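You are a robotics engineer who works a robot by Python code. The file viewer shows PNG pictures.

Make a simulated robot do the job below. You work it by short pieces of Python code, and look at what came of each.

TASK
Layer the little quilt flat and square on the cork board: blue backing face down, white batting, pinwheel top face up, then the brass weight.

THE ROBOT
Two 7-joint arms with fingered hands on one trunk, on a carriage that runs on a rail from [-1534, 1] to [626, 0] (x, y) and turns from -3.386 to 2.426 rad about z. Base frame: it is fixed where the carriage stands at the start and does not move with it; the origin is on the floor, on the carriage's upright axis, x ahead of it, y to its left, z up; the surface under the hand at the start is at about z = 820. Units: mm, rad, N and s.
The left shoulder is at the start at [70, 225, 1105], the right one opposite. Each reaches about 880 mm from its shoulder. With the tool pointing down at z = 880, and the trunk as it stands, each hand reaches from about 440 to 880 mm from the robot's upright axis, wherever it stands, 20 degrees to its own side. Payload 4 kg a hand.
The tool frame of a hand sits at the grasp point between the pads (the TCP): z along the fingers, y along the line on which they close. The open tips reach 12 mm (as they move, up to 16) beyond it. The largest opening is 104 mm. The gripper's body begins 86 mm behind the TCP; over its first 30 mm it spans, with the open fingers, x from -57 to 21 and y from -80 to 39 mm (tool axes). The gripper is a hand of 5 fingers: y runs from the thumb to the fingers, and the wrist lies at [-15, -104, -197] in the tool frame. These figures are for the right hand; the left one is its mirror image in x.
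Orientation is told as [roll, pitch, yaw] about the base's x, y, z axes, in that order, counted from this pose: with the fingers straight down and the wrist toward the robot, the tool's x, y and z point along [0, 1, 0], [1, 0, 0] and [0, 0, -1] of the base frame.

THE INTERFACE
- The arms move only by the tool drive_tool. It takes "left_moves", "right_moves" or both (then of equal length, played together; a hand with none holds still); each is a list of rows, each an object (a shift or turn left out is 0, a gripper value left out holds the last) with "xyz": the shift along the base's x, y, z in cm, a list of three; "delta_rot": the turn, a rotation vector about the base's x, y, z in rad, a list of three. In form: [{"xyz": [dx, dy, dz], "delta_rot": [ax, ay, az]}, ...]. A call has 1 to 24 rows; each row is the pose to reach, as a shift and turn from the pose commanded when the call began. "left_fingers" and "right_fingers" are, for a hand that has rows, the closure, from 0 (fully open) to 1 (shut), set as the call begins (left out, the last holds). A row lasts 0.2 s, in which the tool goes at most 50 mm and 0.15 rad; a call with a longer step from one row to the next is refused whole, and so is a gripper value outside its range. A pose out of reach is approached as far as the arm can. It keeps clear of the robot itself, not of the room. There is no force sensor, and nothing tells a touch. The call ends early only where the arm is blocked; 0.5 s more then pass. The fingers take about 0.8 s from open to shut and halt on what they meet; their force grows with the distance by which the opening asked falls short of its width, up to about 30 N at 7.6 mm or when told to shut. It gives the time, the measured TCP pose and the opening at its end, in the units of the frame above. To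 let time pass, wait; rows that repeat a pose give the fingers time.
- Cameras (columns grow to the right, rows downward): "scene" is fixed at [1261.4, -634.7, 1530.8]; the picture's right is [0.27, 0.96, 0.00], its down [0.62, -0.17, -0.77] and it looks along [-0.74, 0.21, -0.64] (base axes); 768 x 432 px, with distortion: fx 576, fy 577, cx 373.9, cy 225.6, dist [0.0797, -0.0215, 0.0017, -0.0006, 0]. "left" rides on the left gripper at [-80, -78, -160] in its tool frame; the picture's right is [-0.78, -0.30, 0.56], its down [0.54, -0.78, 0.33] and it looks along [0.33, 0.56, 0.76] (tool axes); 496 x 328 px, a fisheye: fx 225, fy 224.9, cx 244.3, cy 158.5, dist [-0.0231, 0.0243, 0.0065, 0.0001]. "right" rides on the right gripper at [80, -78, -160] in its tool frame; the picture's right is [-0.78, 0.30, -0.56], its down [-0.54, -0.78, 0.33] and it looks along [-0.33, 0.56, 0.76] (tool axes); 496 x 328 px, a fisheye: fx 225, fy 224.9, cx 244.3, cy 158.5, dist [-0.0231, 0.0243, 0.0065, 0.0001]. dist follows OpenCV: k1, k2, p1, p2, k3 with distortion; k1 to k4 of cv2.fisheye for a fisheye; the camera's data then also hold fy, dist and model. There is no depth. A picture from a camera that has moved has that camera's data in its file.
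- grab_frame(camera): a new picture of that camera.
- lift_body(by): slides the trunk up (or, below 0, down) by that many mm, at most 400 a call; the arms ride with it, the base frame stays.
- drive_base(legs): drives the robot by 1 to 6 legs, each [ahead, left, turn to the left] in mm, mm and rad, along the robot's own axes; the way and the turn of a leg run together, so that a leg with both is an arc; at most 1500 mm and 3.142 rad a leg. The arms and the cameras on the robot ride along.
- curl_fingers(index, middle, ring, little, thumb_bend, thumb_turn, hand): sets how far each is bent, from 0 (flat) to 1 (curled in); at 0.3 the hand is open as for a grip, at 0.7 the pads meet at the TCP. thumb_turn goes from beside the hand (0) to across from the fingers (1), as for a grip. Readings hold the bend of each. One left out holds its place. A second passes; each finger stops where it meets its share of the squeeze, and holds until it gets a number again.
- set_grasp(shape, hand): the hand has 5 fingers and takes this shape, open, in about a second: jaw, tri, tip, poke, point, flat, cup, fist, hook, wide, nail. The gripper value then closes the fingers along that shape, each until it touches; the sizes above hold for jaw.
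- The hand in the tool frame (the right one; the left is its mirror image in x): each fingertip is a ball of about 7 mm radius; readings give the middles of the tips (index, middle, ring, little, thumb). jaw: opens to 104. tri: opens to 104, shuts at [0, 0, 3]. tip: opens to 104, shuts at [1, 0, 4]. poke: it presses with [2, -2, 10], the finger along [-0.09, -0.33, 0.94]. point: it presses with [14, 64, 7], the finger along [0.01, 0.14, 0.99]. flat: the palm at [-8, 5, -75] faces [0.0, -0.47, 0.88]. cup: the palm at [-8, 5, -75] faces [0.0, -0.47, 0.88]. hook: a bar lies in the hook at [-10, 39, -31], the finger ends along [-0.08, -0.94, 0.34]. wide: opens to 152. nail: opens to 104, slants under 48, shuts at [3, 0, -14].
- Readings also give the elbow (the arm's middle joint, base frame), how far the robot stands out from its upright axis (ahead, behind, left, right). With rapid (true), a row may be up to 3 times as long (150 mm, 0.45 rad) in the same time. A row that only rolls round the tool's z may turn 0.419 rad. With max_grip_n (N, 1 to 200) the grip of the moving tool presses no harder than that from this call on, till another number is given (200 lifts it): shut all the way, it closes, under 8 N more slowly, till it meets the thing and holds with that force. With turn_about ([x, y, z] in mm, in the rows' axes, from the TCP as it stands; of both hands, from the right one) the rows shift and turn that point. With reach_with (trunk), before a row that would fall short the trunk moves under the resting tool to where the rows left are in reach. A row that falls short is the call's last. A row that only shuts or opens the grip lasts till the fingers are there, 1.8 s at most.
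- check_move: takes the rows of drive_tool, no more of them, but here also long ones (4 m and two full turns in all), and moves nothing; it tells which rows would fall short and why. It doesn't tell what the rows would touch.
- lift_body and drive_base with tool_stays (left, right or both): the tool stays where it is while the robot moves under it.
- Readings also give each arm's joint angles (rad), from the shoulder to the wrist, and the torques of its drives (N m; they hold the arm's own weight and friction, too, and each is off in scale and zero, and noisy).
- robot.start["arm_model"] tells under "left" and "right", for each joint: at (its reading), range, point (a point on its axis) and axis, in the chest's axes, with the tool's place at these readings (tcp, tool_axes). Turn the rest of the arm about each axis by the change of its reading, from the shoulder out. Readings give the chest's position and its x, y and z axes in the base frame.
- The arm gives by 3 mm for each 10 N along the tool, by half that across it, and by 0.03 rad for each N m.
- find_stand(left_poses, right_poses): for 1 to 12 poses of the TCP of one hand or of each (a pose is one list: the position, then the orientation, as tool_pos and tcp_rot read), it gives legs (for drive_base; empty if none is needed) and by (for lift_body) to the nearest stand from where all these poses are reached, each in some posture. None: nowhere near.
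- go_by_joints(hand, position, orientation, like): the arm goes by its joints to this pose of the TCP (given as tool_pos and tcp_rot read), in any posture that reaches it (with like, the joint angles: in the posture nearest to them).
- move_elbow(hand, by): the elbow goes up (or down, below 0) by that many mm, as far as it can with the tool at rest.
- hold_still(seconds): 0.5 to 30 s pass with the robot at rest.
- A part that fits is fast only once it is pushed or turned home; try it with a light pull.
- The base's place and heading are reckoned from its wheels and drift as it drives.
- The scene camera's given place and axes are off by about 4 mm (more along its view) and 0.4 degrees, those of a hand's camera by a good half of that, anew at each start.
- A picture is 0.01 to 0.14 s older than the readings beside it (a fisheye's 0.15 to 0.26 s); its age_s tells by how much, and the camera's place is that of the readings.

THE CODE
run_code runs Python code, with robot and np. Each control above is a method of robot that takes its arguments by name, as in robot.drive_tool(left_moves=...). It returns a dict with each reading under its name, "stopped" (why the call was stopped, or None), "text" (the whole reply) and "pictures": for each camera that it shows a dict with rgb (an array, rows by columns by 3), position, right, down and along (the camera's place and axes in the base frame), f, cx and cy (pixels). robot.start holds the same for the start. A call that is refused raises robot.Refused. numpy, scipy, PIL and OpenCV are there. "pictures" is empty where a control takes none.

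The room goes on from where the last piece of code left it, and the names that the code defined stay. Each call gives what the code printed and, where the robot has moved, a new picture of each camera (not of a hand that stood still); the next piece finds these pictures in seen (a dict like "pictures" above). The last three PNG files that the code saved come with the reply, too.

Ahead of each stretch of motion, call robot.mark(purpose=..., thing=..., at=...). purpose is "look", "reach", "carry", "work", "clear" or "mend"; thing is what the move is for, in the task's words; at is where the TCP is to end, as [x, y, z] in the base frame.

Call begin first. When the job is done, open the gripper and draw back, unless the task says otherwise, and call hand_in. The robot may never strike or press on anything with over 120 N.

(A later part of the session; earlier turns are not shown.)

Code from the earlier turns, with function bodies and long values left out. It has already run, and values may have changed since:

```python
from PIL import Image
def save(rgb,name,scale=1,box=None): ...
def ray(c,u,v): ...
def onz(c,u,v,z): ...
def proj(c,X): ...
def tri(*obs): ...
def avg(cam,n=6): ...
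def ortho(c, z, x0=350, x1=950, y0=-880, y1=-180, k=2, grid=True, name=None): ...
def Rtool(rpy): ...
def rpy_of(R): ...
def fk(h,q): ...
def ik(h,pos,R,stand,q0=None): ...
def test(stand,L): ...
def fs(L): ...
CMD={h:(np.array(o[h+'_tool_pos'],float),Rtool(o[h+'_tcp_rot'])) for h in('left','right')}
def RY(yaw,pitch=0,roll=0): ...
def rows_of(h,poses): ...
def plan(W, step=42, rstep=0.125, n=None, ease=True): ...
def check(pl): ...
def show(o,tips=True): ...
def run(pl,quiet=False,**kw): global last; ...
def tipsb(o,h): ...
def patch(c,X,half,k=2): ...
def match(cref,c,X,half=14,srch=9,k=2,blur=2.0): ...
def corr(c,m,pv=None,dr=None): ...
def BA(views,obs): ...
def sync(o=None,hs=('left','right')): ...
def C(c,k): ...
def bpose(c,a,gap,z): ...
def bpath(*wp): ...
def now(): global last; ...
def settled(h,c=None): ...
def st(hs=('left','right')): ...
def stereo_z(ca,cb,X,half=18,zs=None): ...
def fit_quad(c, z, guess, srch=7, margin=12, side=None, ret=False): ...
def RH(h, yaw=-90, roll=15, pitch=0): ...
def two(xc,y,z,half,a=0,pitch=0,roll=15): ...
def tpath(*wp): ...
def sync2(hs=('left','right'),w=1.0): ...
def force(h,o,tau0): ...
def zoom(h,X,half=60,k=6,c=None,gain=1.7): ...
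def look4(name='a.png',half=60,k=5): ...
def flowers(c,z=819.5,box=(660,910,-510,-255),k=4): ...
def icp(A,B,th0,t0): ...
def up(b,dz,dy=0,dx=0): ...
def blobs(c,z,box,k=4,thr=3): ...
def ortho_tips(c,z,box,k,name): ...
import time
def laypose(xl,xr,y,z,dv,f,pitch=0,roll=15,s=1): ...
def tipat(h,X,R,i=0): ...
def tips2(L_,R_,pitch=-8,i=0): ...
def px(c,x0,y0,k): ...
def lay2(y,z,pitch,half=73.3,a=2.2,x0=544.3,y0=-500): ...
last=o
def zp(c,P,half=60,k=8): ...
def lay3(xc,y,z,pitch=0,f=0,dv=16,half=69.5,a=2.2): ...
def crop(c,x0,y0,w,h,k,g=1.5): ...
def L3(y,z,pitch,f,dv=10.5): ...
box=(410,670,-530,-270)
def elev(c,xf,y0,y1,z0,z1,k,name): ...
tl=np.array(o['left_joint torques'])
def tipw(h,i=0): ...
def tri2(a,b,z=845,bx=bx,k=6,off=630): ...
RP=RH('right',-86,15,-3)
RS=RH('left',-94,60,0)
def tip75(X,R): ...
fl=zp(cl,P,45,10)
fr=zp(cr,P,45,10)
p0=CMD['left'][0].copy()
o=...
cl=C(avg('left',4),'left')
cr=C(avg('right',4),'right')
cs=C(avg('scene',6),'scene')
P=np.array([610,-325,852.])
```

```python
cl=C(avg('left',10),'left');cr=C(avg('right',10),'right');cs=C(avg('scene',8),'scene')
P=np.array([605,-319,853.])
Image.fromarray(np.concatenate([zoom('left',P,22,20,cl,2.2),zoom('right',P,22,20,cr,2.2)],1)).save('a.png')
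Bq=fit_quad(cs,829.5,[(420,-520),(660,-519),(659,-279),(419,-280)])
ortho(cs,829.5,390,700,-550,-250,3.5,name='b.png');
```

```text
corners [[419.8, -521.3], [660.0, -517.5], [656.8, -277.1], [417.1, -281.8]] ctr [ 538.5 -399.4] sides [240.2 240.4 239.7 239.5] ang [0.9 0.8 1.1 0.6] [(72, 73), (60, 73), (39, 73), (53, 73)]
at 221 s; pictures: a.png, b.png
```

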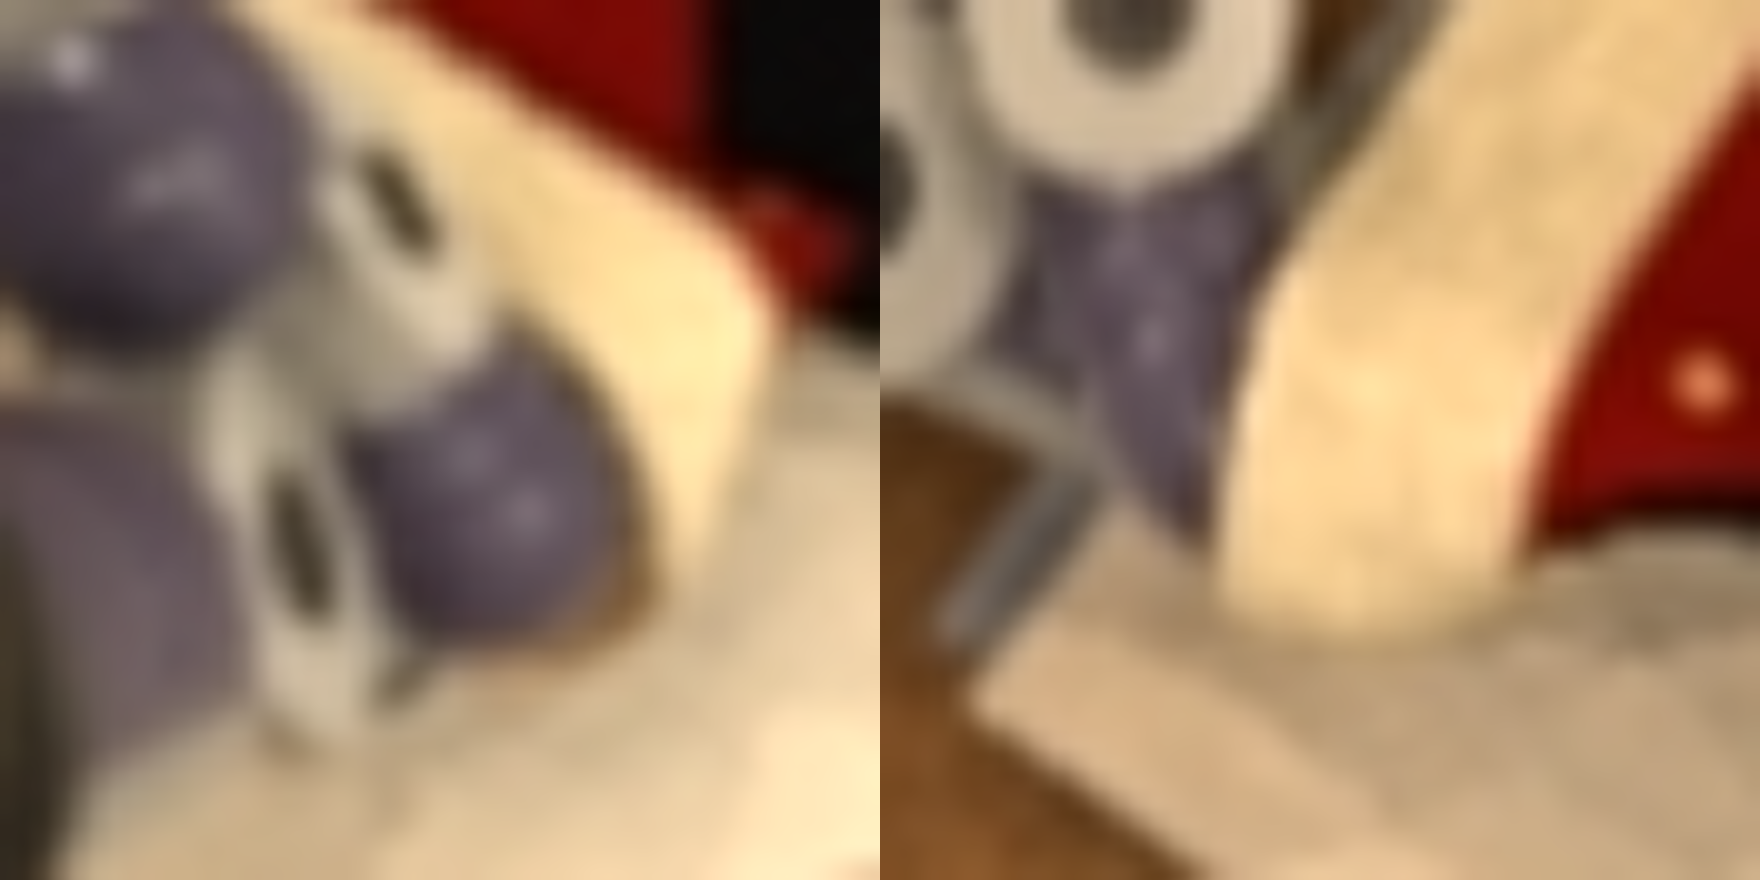

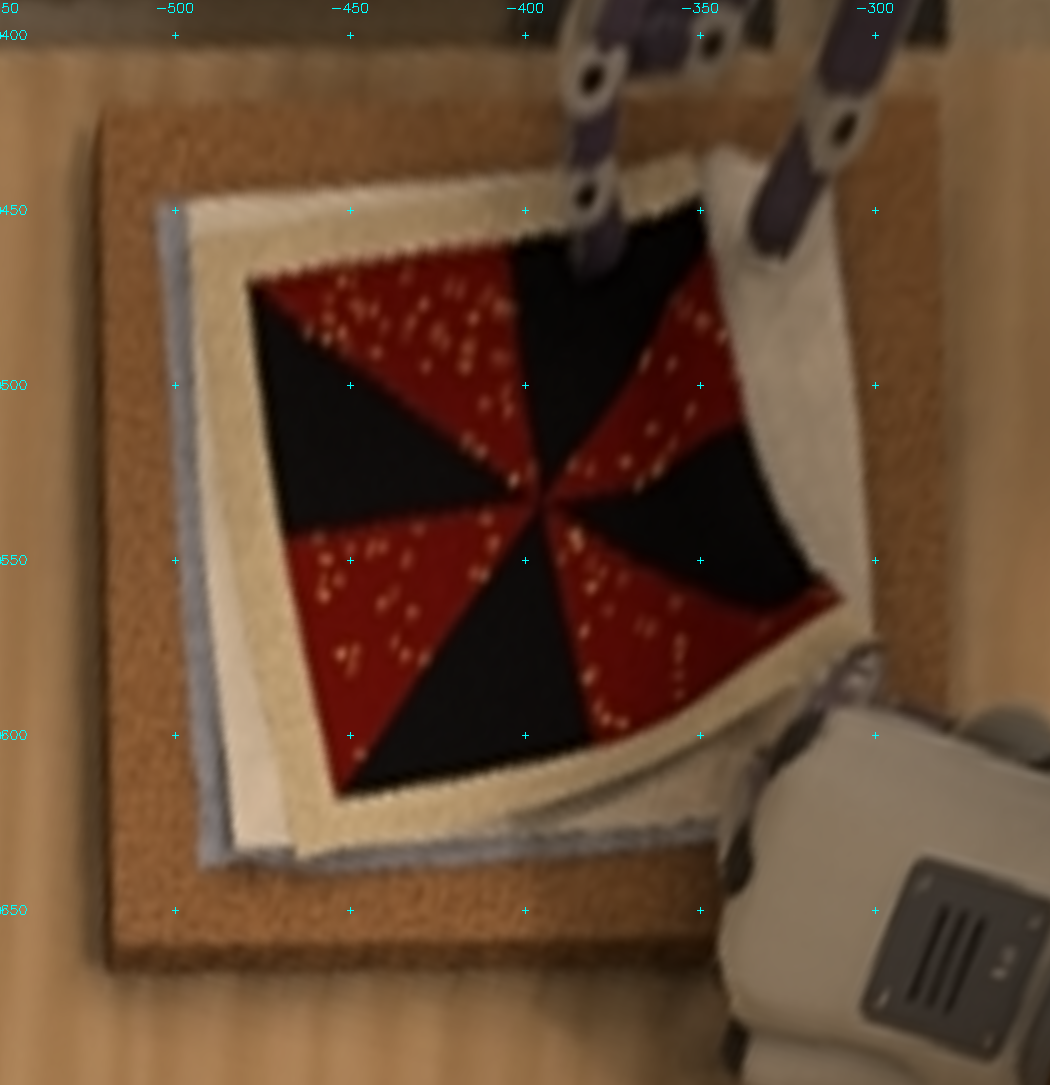

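```python
p0=CMD['left'][0].copy()
o=run({'left':[(p0+[0,1,0],RS),(p0+[1,3,-1],RS),(p0+[3,4,-3],RS),(p0+[5,4,-4],RS)]},quiet=True,left_fingers=.75)
time.sleep(.3)
print(o['left_gripper_width'],o['left_fingertips'][0],o['left_fingertips'][4])
cl=C(avg('left',4),'left');cr=C(avg('right',4),'right');cs=C(avg('scene',6),'scene')
P=np.array([605,-328,850.])
Image.fromarray(np.concatenate([zoom('left',P,45,10,cl),zoom('right',P,45,10,cr)],1)).save('a.png')
ortho_tips(cs,837,box,4,'b.png')
st();print(tipw('left'),tipw('left',4))
```

```text
24.6 [-0.5, 20.1, 3.2] [-0.2, -21.1, 2.7]
left settled [ 614.1 -315.6  850.9] err [0.6 0.5 1.5] [-60.2   0.2 -94.1]
right settled [ 467.9 -361.1  848.5] err [ 1.9 -1.6  0.2] [ 15.2   2.8 -86.3]
[ 609.6 -335.4  849.7] [ 613.2 -294.3  849.8]
at 225 s; pictures: scene, left, a.png, b.png
```

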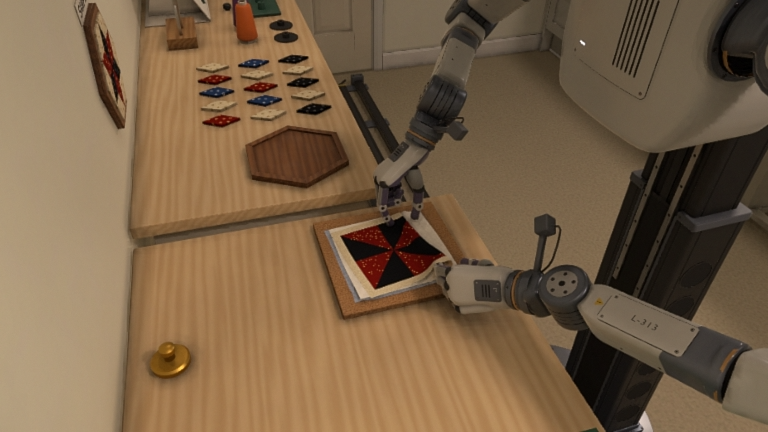

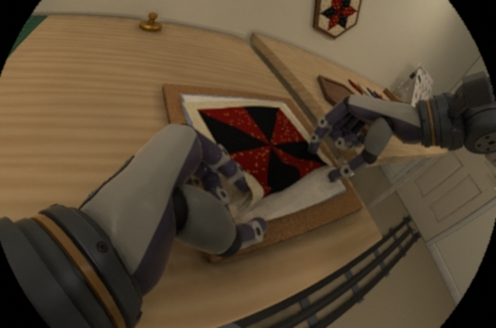

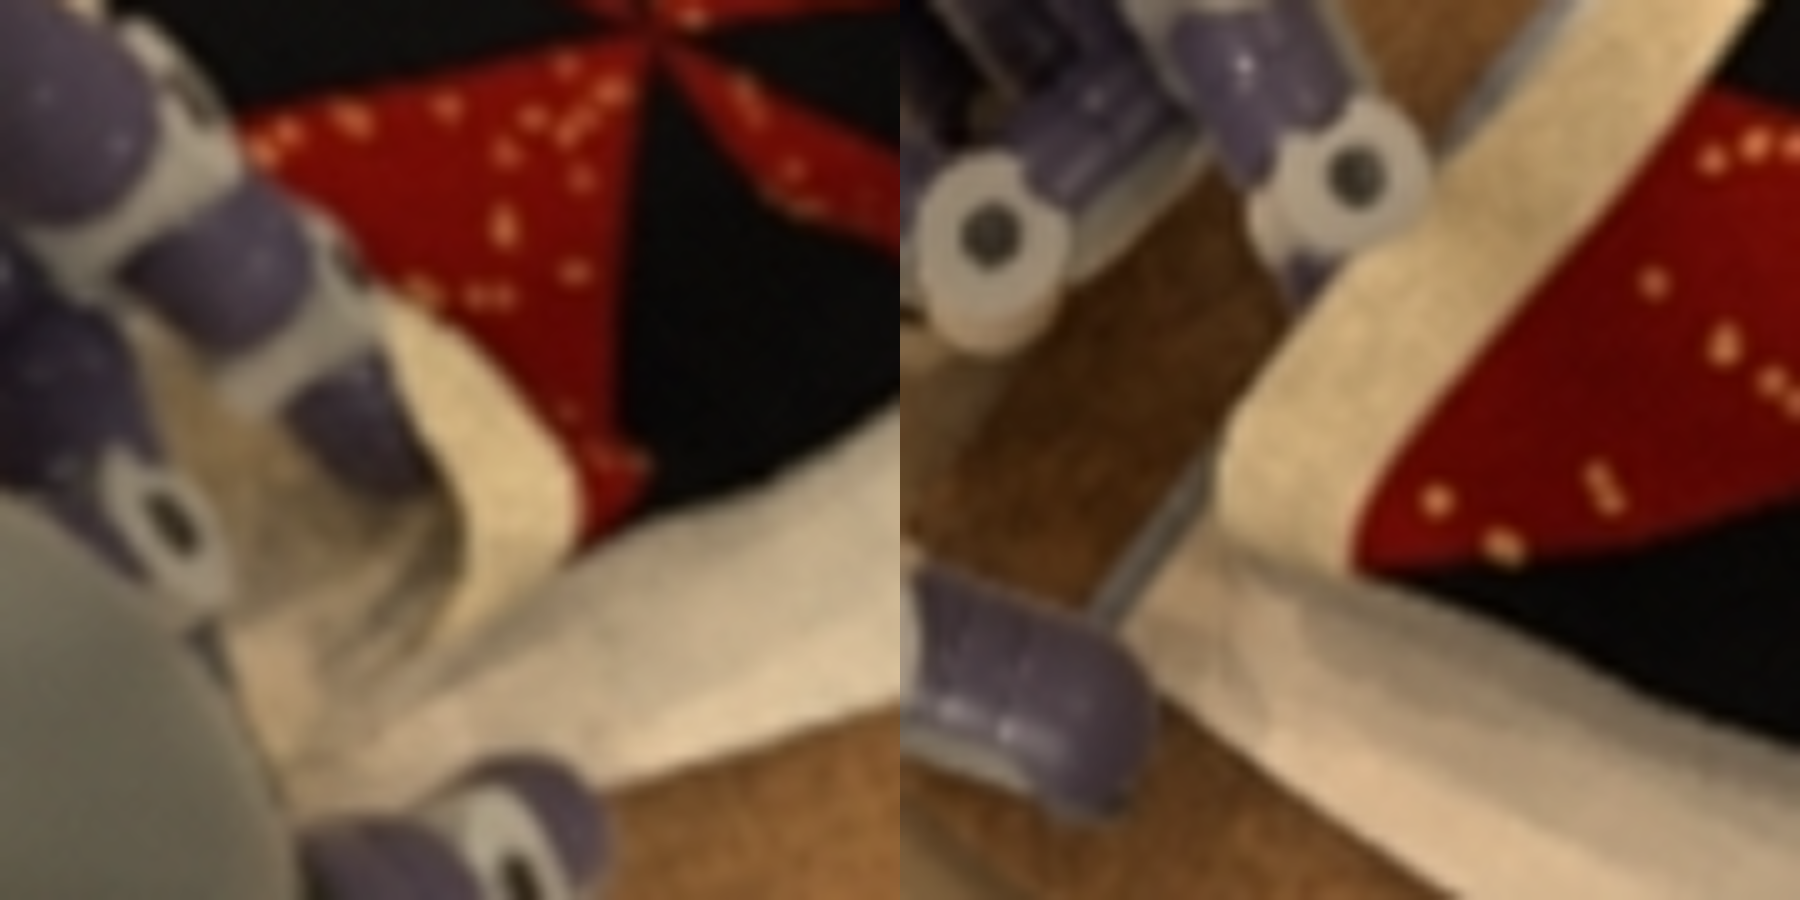

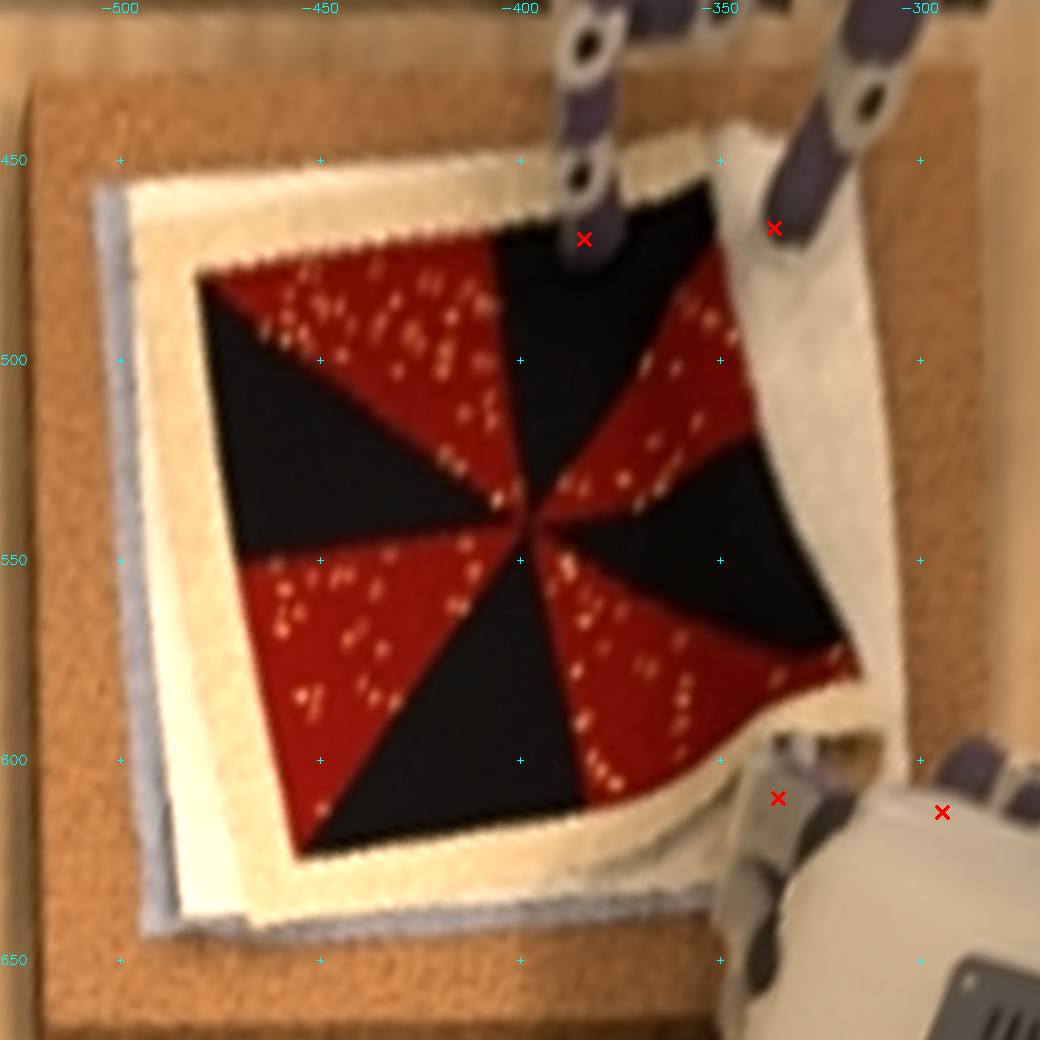

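```python
p0=CMD['left'][0].copy()
o=run({'left':[(p0+[0,-1.5,.5],RS),(p0+[-.5,-4,1],RS),(p0+[-1,-6,1],RS),(p0+[-1,-7,1],RS)]},quiet=True,left_fingers=1,max_grip_n=5)
time.sleep(.5)
print(o['left_gripper_width'],o['left_fingertips'][0],o['left_fingertips'][4])
cl=C(avg('left',4),'left');cr=C(avg('right',4),'right')
P=np.array([608,-322,851.])
Image.fromarray(np.concatenate([zoom('left',P,30,15,cl),zoom('right',P,30,15,cr)],1)).save('a.png')
st();print(tipw('left'),tipw('left',4))
```

```text
0.2 [-2.4, 5.6, 4.0] [0.2, -9.1, 3.6]
left settled [ 613.3 -323.2  853.7] err [ 0.8 -0.1  3.2] [-60.3   0.  -94.1]
right settled [ 467.8 -361.1  848.4] err [ 1.8 -1.6  0.1] [ 15.2   2.8 -86.3]
[ 608.2 -328.4  853.8] [ 610.9 -313.9  851.7]
at 227 s; pictures: scene, left, a.png
```

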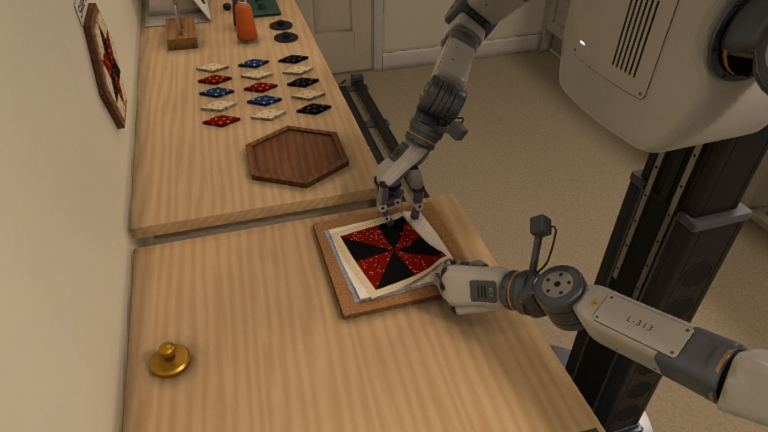

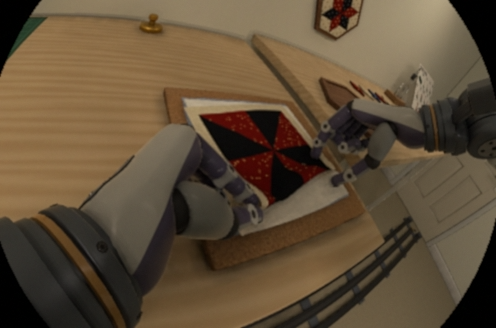

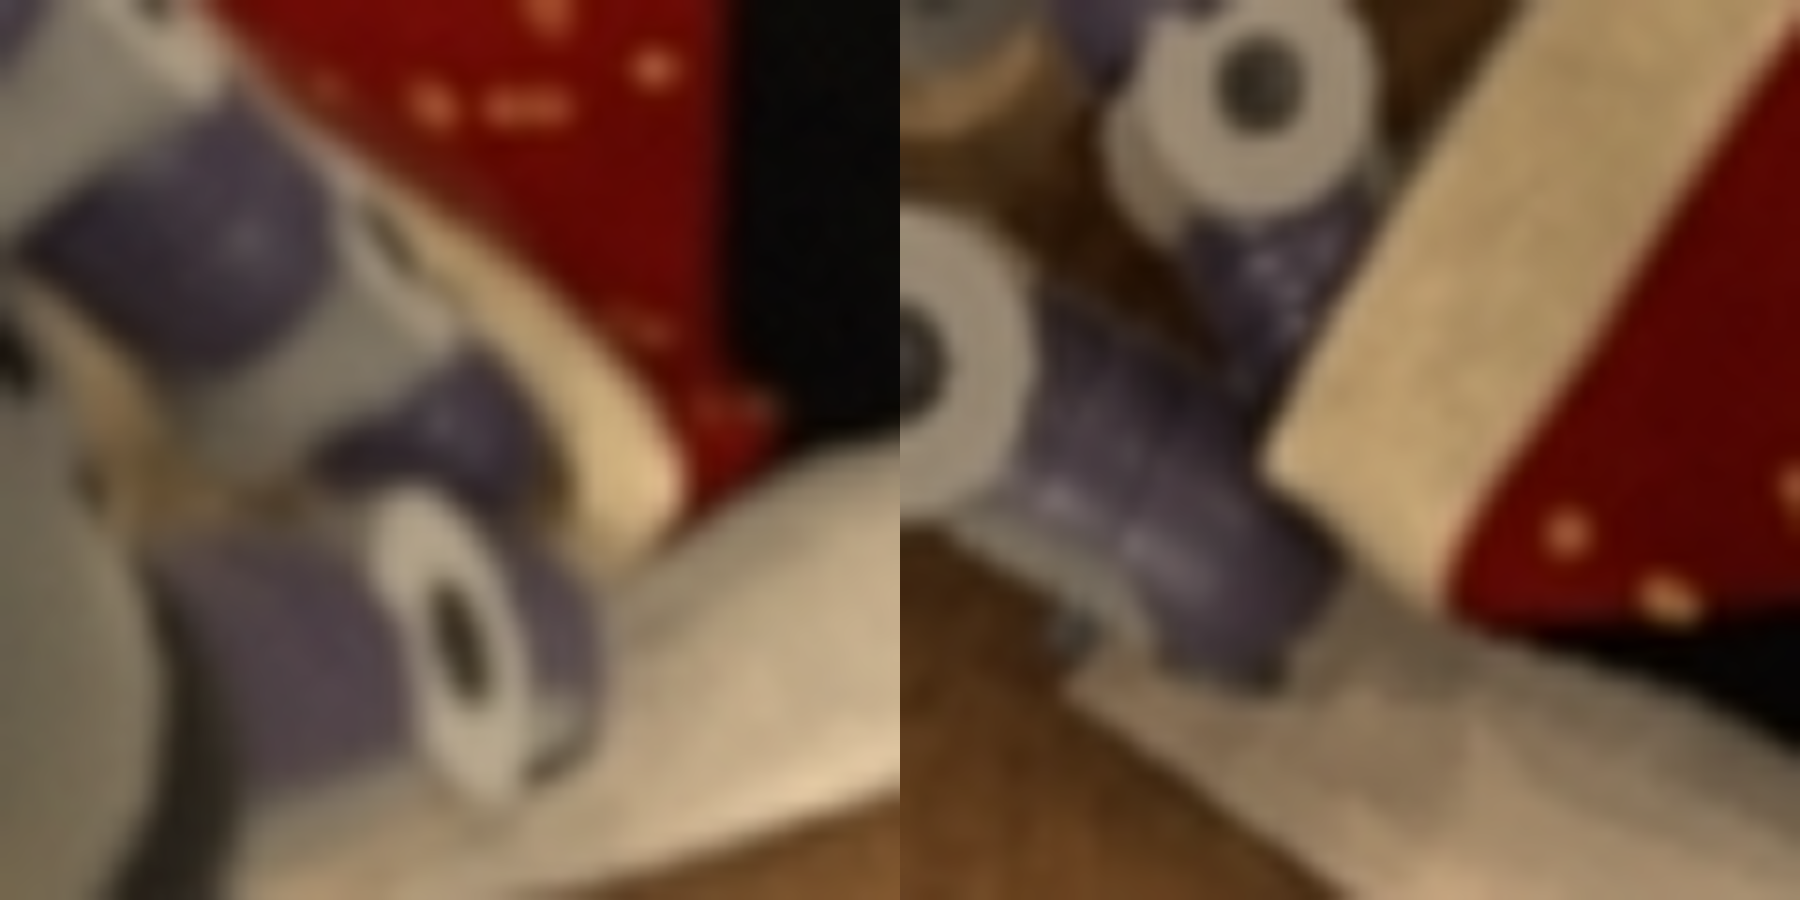

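```python
robot.mark(purpose='mend',thing='pinwheel top',at=[600,-345,915])
o=run(plan({'left':[(np.array([612,-325,860.]),RS),(np.array([603,-345,915.]),RS)],'right':[(np.array([465,-359,875.]),RP),(np.array([440,-345,915.]),RH('right',-88,25,0))]},step=14),quiet=True)
time.sleep(.3)
print(o['left_gripper_width'],o['left_fingertips'][0],o['left_fingertips'][4])
cl=C(avg('left',4),'left');cr=C(avg('right',4),'right');cs=C(avg('scene',4),'scene')
P=CMD['left'][0]
Image.fromarray(np.concatenate([zoom('left',P,60,8,cl),zoom('right',P,60,8,cr)],1)).save('a.png')
Image.fromarray(crop(cs,290,170,210,160,6,1.3)).save('b.png')
```

```text
0.2 [-2.1, 2.8, 4.5] [0.2, -9.1, 3.6]
at 230 s; pictures: scene, right, left, a.png, b.png
```

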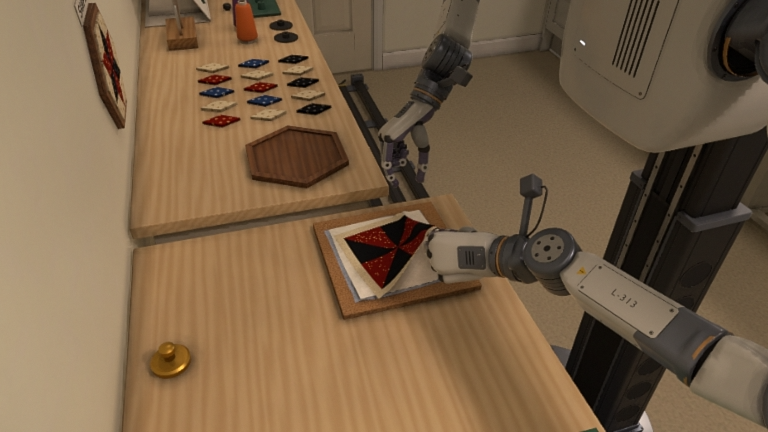

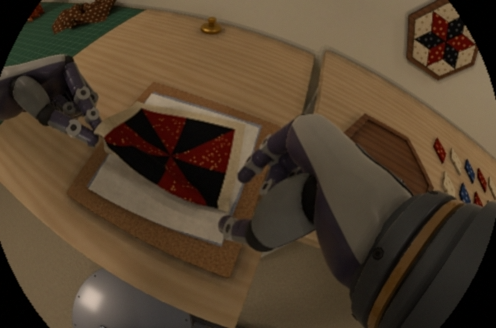

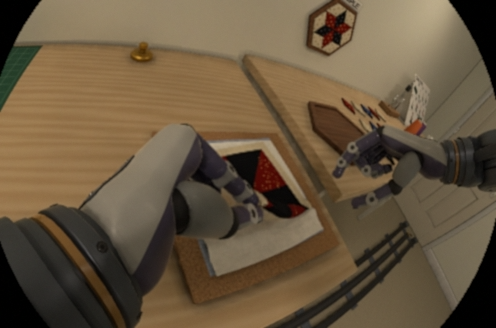

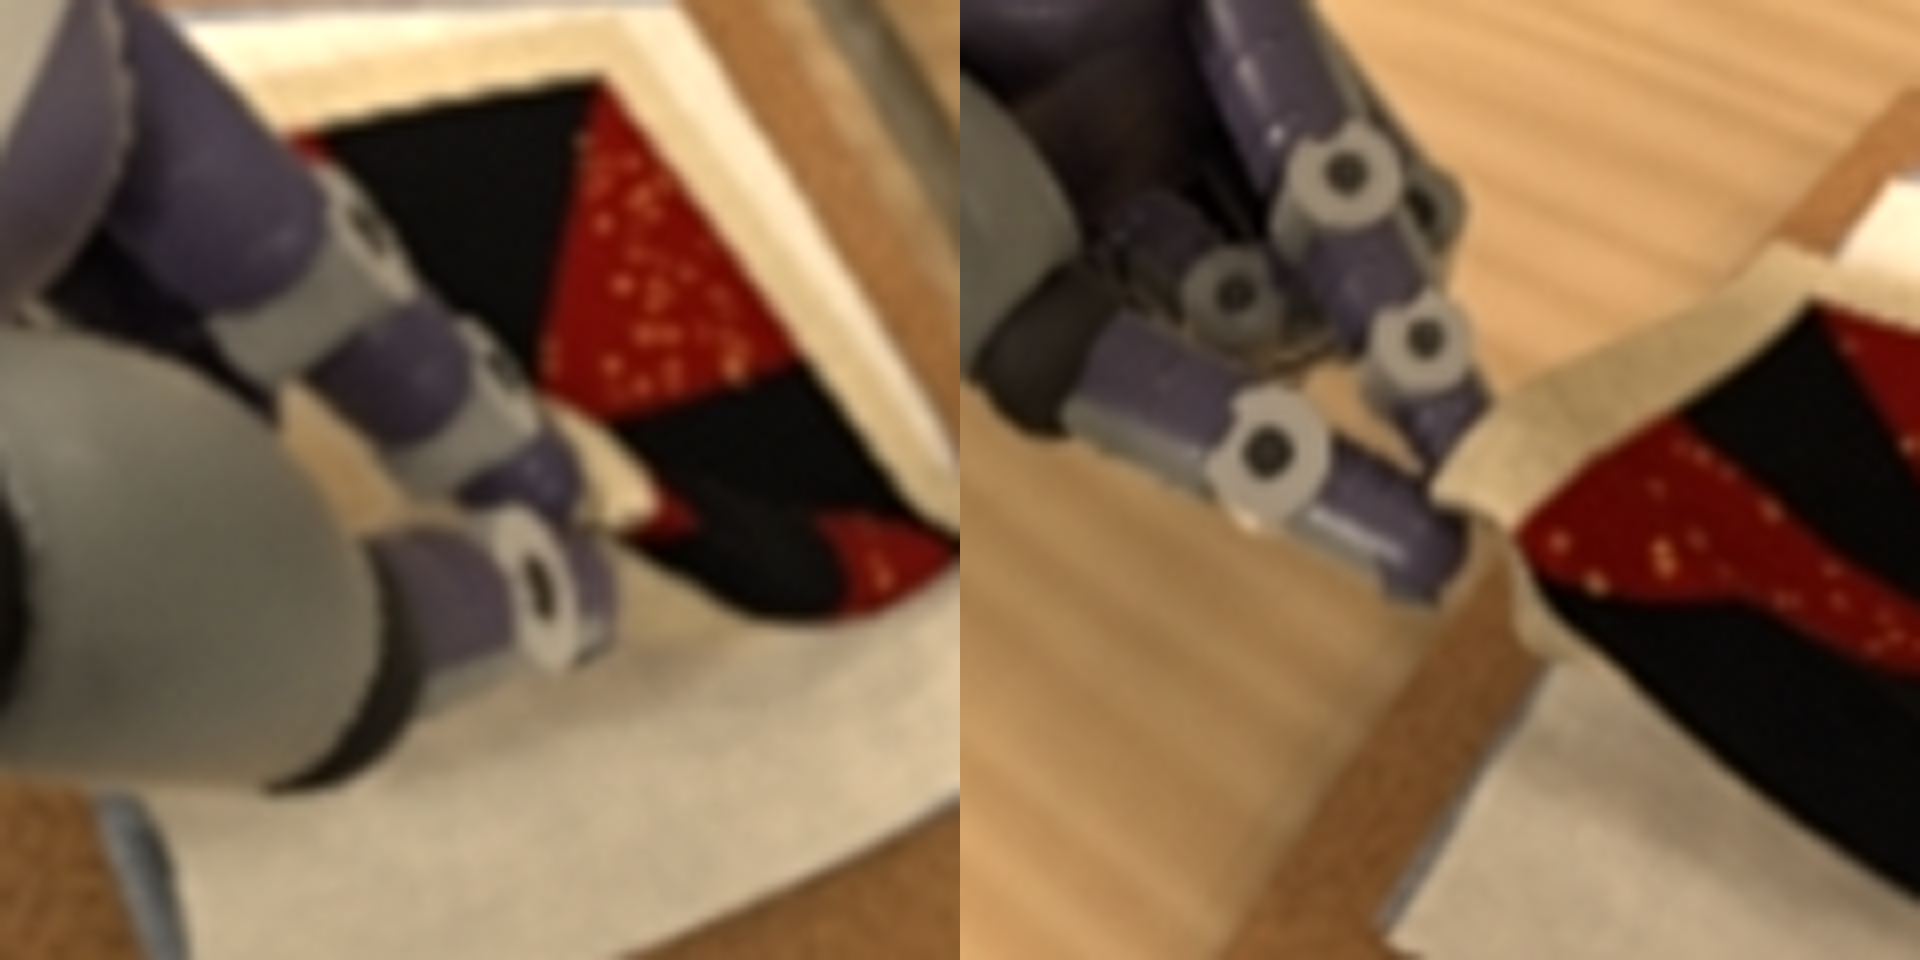

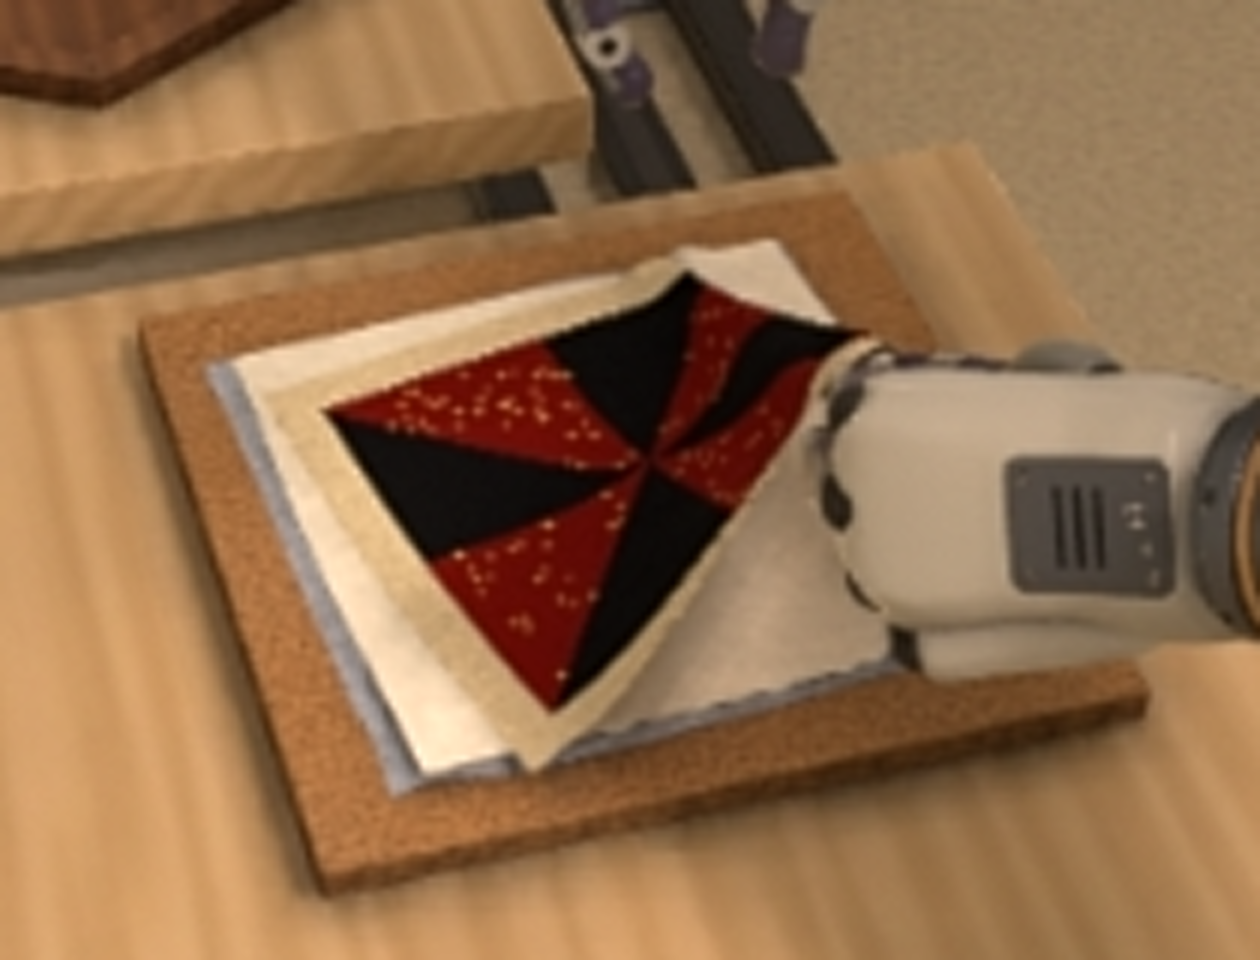

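```python
robot.mark(purpose='mend',thing='pinwheel top',at=[720,-420,1100])
Wl=[(np.array([582,-368,985.]),RH('left',-88,60,0)),(np.array([575,-390,1075.]),RH('left',-75,60,0)),(np.array([630,-405,1110.]),RH('left',-60,60,0)),(np.array([730,-420,1100.]),RH('left',-40,60,0))]
Wr=[(np.array([430,-335,925.]),RH('right',-92,25,0)),(np.array([425,-330,930.]),RH('right',-95,25,0)),(np.array([440,-335,925.]),RH('right',-95,22,0)),(np.array([480,-345,915.]),RH('right',-90,18,0))]
pl=plan({'left':Wl},step=24,rstep=.07)
print(len(pl['left']),check(pl))
o=run(pl,quiet=True)
time.sleep(1.5)
print(o['left_gripper_width'],o['left_fingertips'][0],o['left_fingertips'][4])
cl=C(avg('left',4),'left');cr=C(avg('right',4),'right');cs=C(avg('scene',6),'scene')
save((cl['rgb']*1.4).clip(0,255),'a.png',2.5);save((cr['rgb']*1.4).clip(0,255),'b.png',2.5)
Image.fromarray(crop(cs,260,150,330,282,4,1.3)).save('c.png')
```

```text
18 left hand would fall short: row 10, 11, 12, 13, 14, 15, 16, 17, 18 (row 10: joint 4 at its end (1 is at the shoulder); short by 14.0 mm and 0.052 rad; the last pose is in reach with the trunk moved by 100.0 mm; with reach_with the robot looks for a place from which the rows are in reach)
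left fingertips at the last pose, as now bent (base frame): [[730.0, -426.0, 1100.0], [763.0, -377.0, 1121.0], [771.0, -365.0, 1111.0], [776.0, -357.0, 1103.0], [721.0, -417.0, 1099.0]]
0.2 [-2.1, 2.8, 4.5] [1.0, -8.5, 5.1]
at 235 s; pictures: scene, left, a.png, b.png, c.png
```

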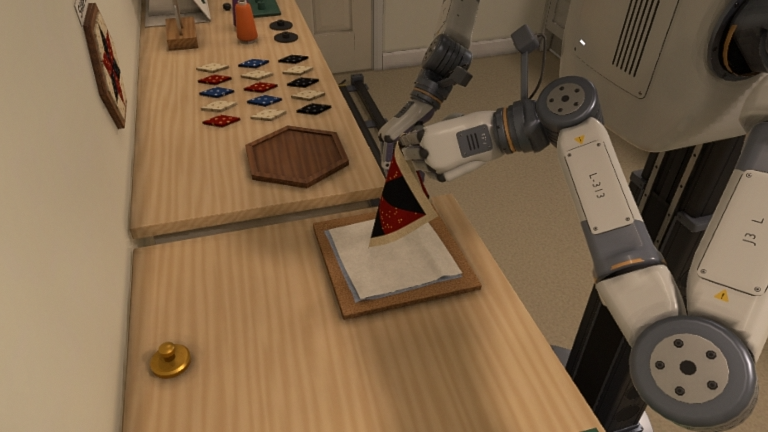

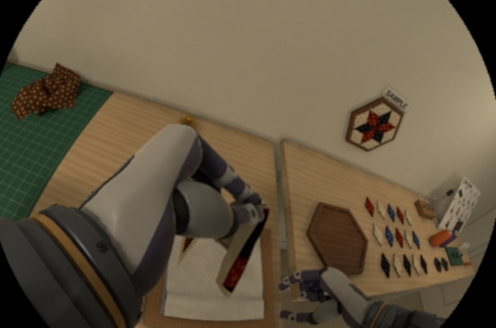

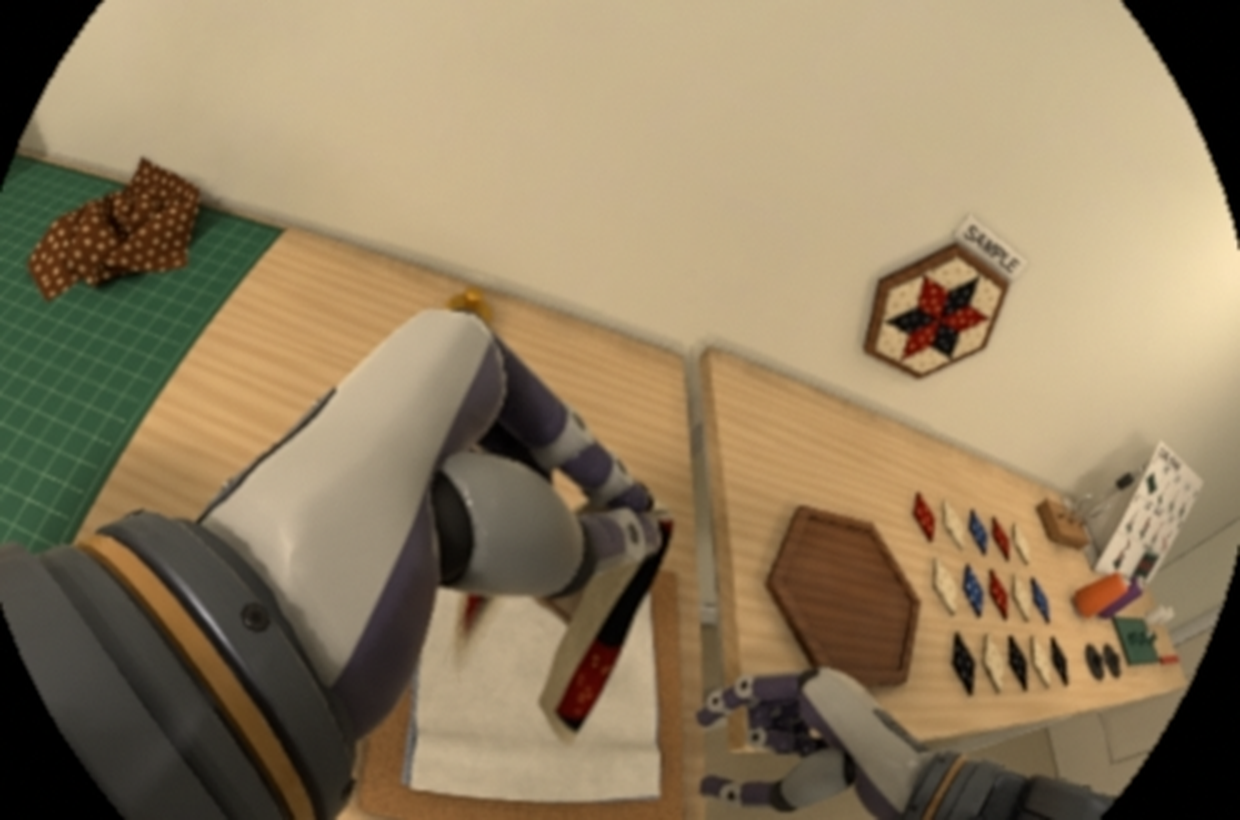

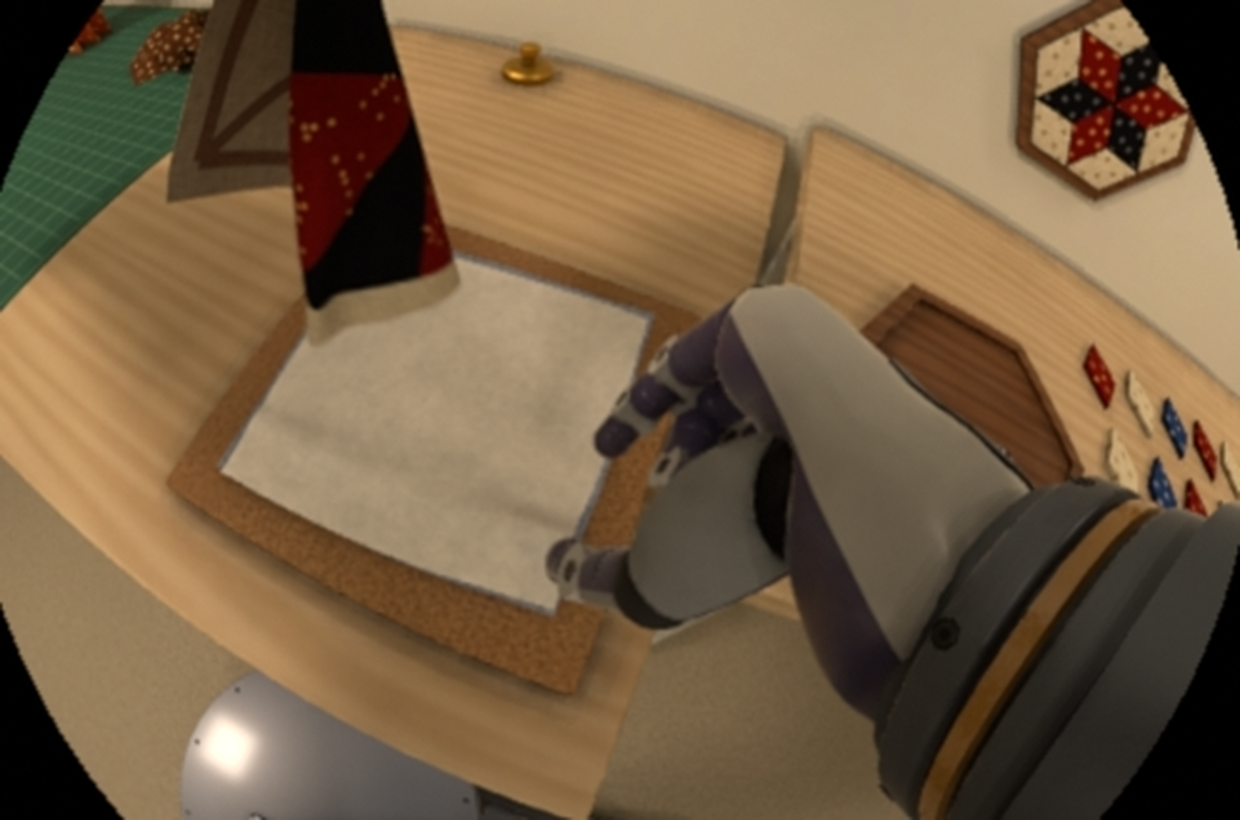

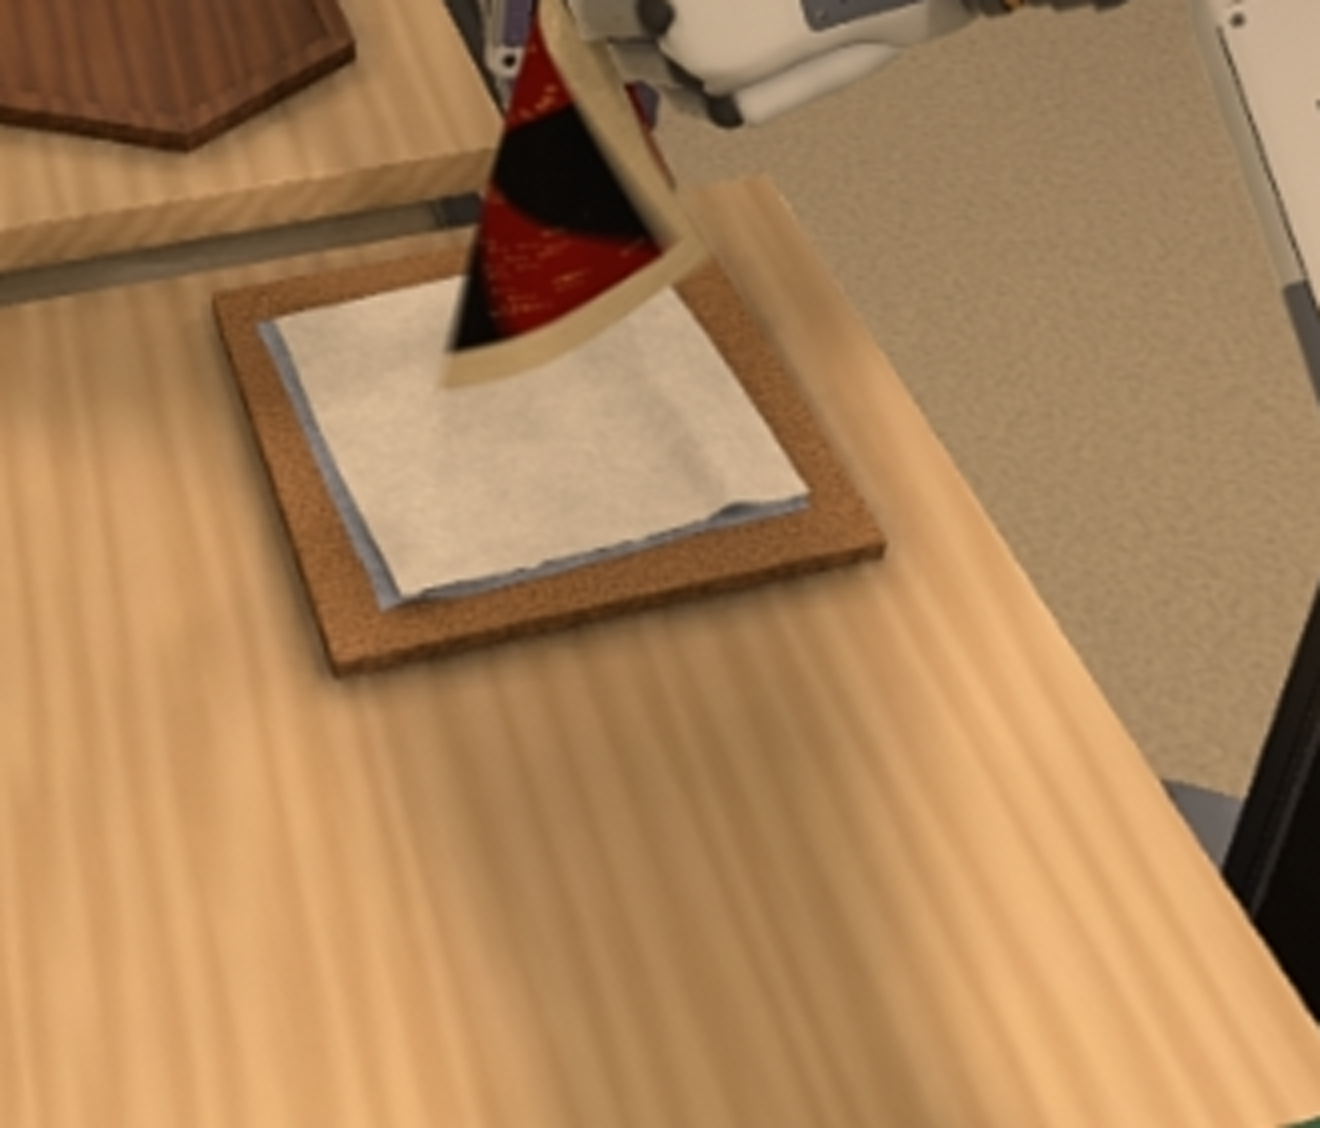

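```python
print(last['text'][:900])
time.sleep(2.5)
p,R=settled('left');print(p.round(1),np.degrees(rpy_of(R)).round(1));print(pl['left'][9][0].round(1),np.degrees(rpy_of(pl['left'][9][1])).round(1))
CMD['left']=(p,R)
cl=C(avg('left',4),'left');cr=C(avg('right',4),'right');cs=C(avg('scene',6),'scene')
Image.fromarray(crop(cl,160,180,130,130,8)).save('a.png');Image.fromarray(crop(cr,50,0,160,150,7)).save('b.png')
Image.fromarray(crop(cs,350,120,110,140,8,1.4)).save('c.png')
```

```text
clock: 232.2
left_tool_pos: [588.3, -397.9, 1094.1]
left_tcp_rot: [-1.045, 0.006, -1.213]
left_gripper_width: 0.2
left_shape: tip
left_bend: [0.69, 1.0, 1.0, 1.0, 0.7, 1.0]
left_fingertips: [[-2.1, 2.8, 4.5], [9.0, -3.4, -57.2], [25.8, -4.9, -63.5], [37.3, -5.4, -68.5], [1.0, -8.5, 5.1]]
left_joint angles: [0.757, 0.555, -1.337, 2.512, -0.089, -1.417, 2.309]
left_joint torques: [10.29, -1.11, 5.59, 5.41, -1.11, 0.47, -0.24]
left_elbow: [1018.9, -263.5, 1071.5]
left hand out of reach, approached as far as the arm can: row 10 (row 10: joint 4 at its end (1 is at the shoulder); short by 14.0 mm and 0.052 rad)
right_tool_pos: [439.3, -344.3, 913.7]
right_tcp_rot: [0.431, 0.002, -1.535]
right_gripper_width: 30.8
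right_shape: tip
right_bend: [0.57, 0.93, 0.95, 0.96, 0.59, 1.0]
right_fingertips: [[0.5, 24.5, 4.0], [-8.0, -4.0, -46.7], [-25.5, -6.9, -55.1], [-37.1, -7.8, -62.4], [0.0, -24.5, 3.2
[ 589.2 -398.4 1093.8] [-60.    0.1 -69.5]
[ 598.2 -398.9 1100.8] [-60.    0.  -66.7]
at 237 s; pictures: a.png, b.png, c.png
```

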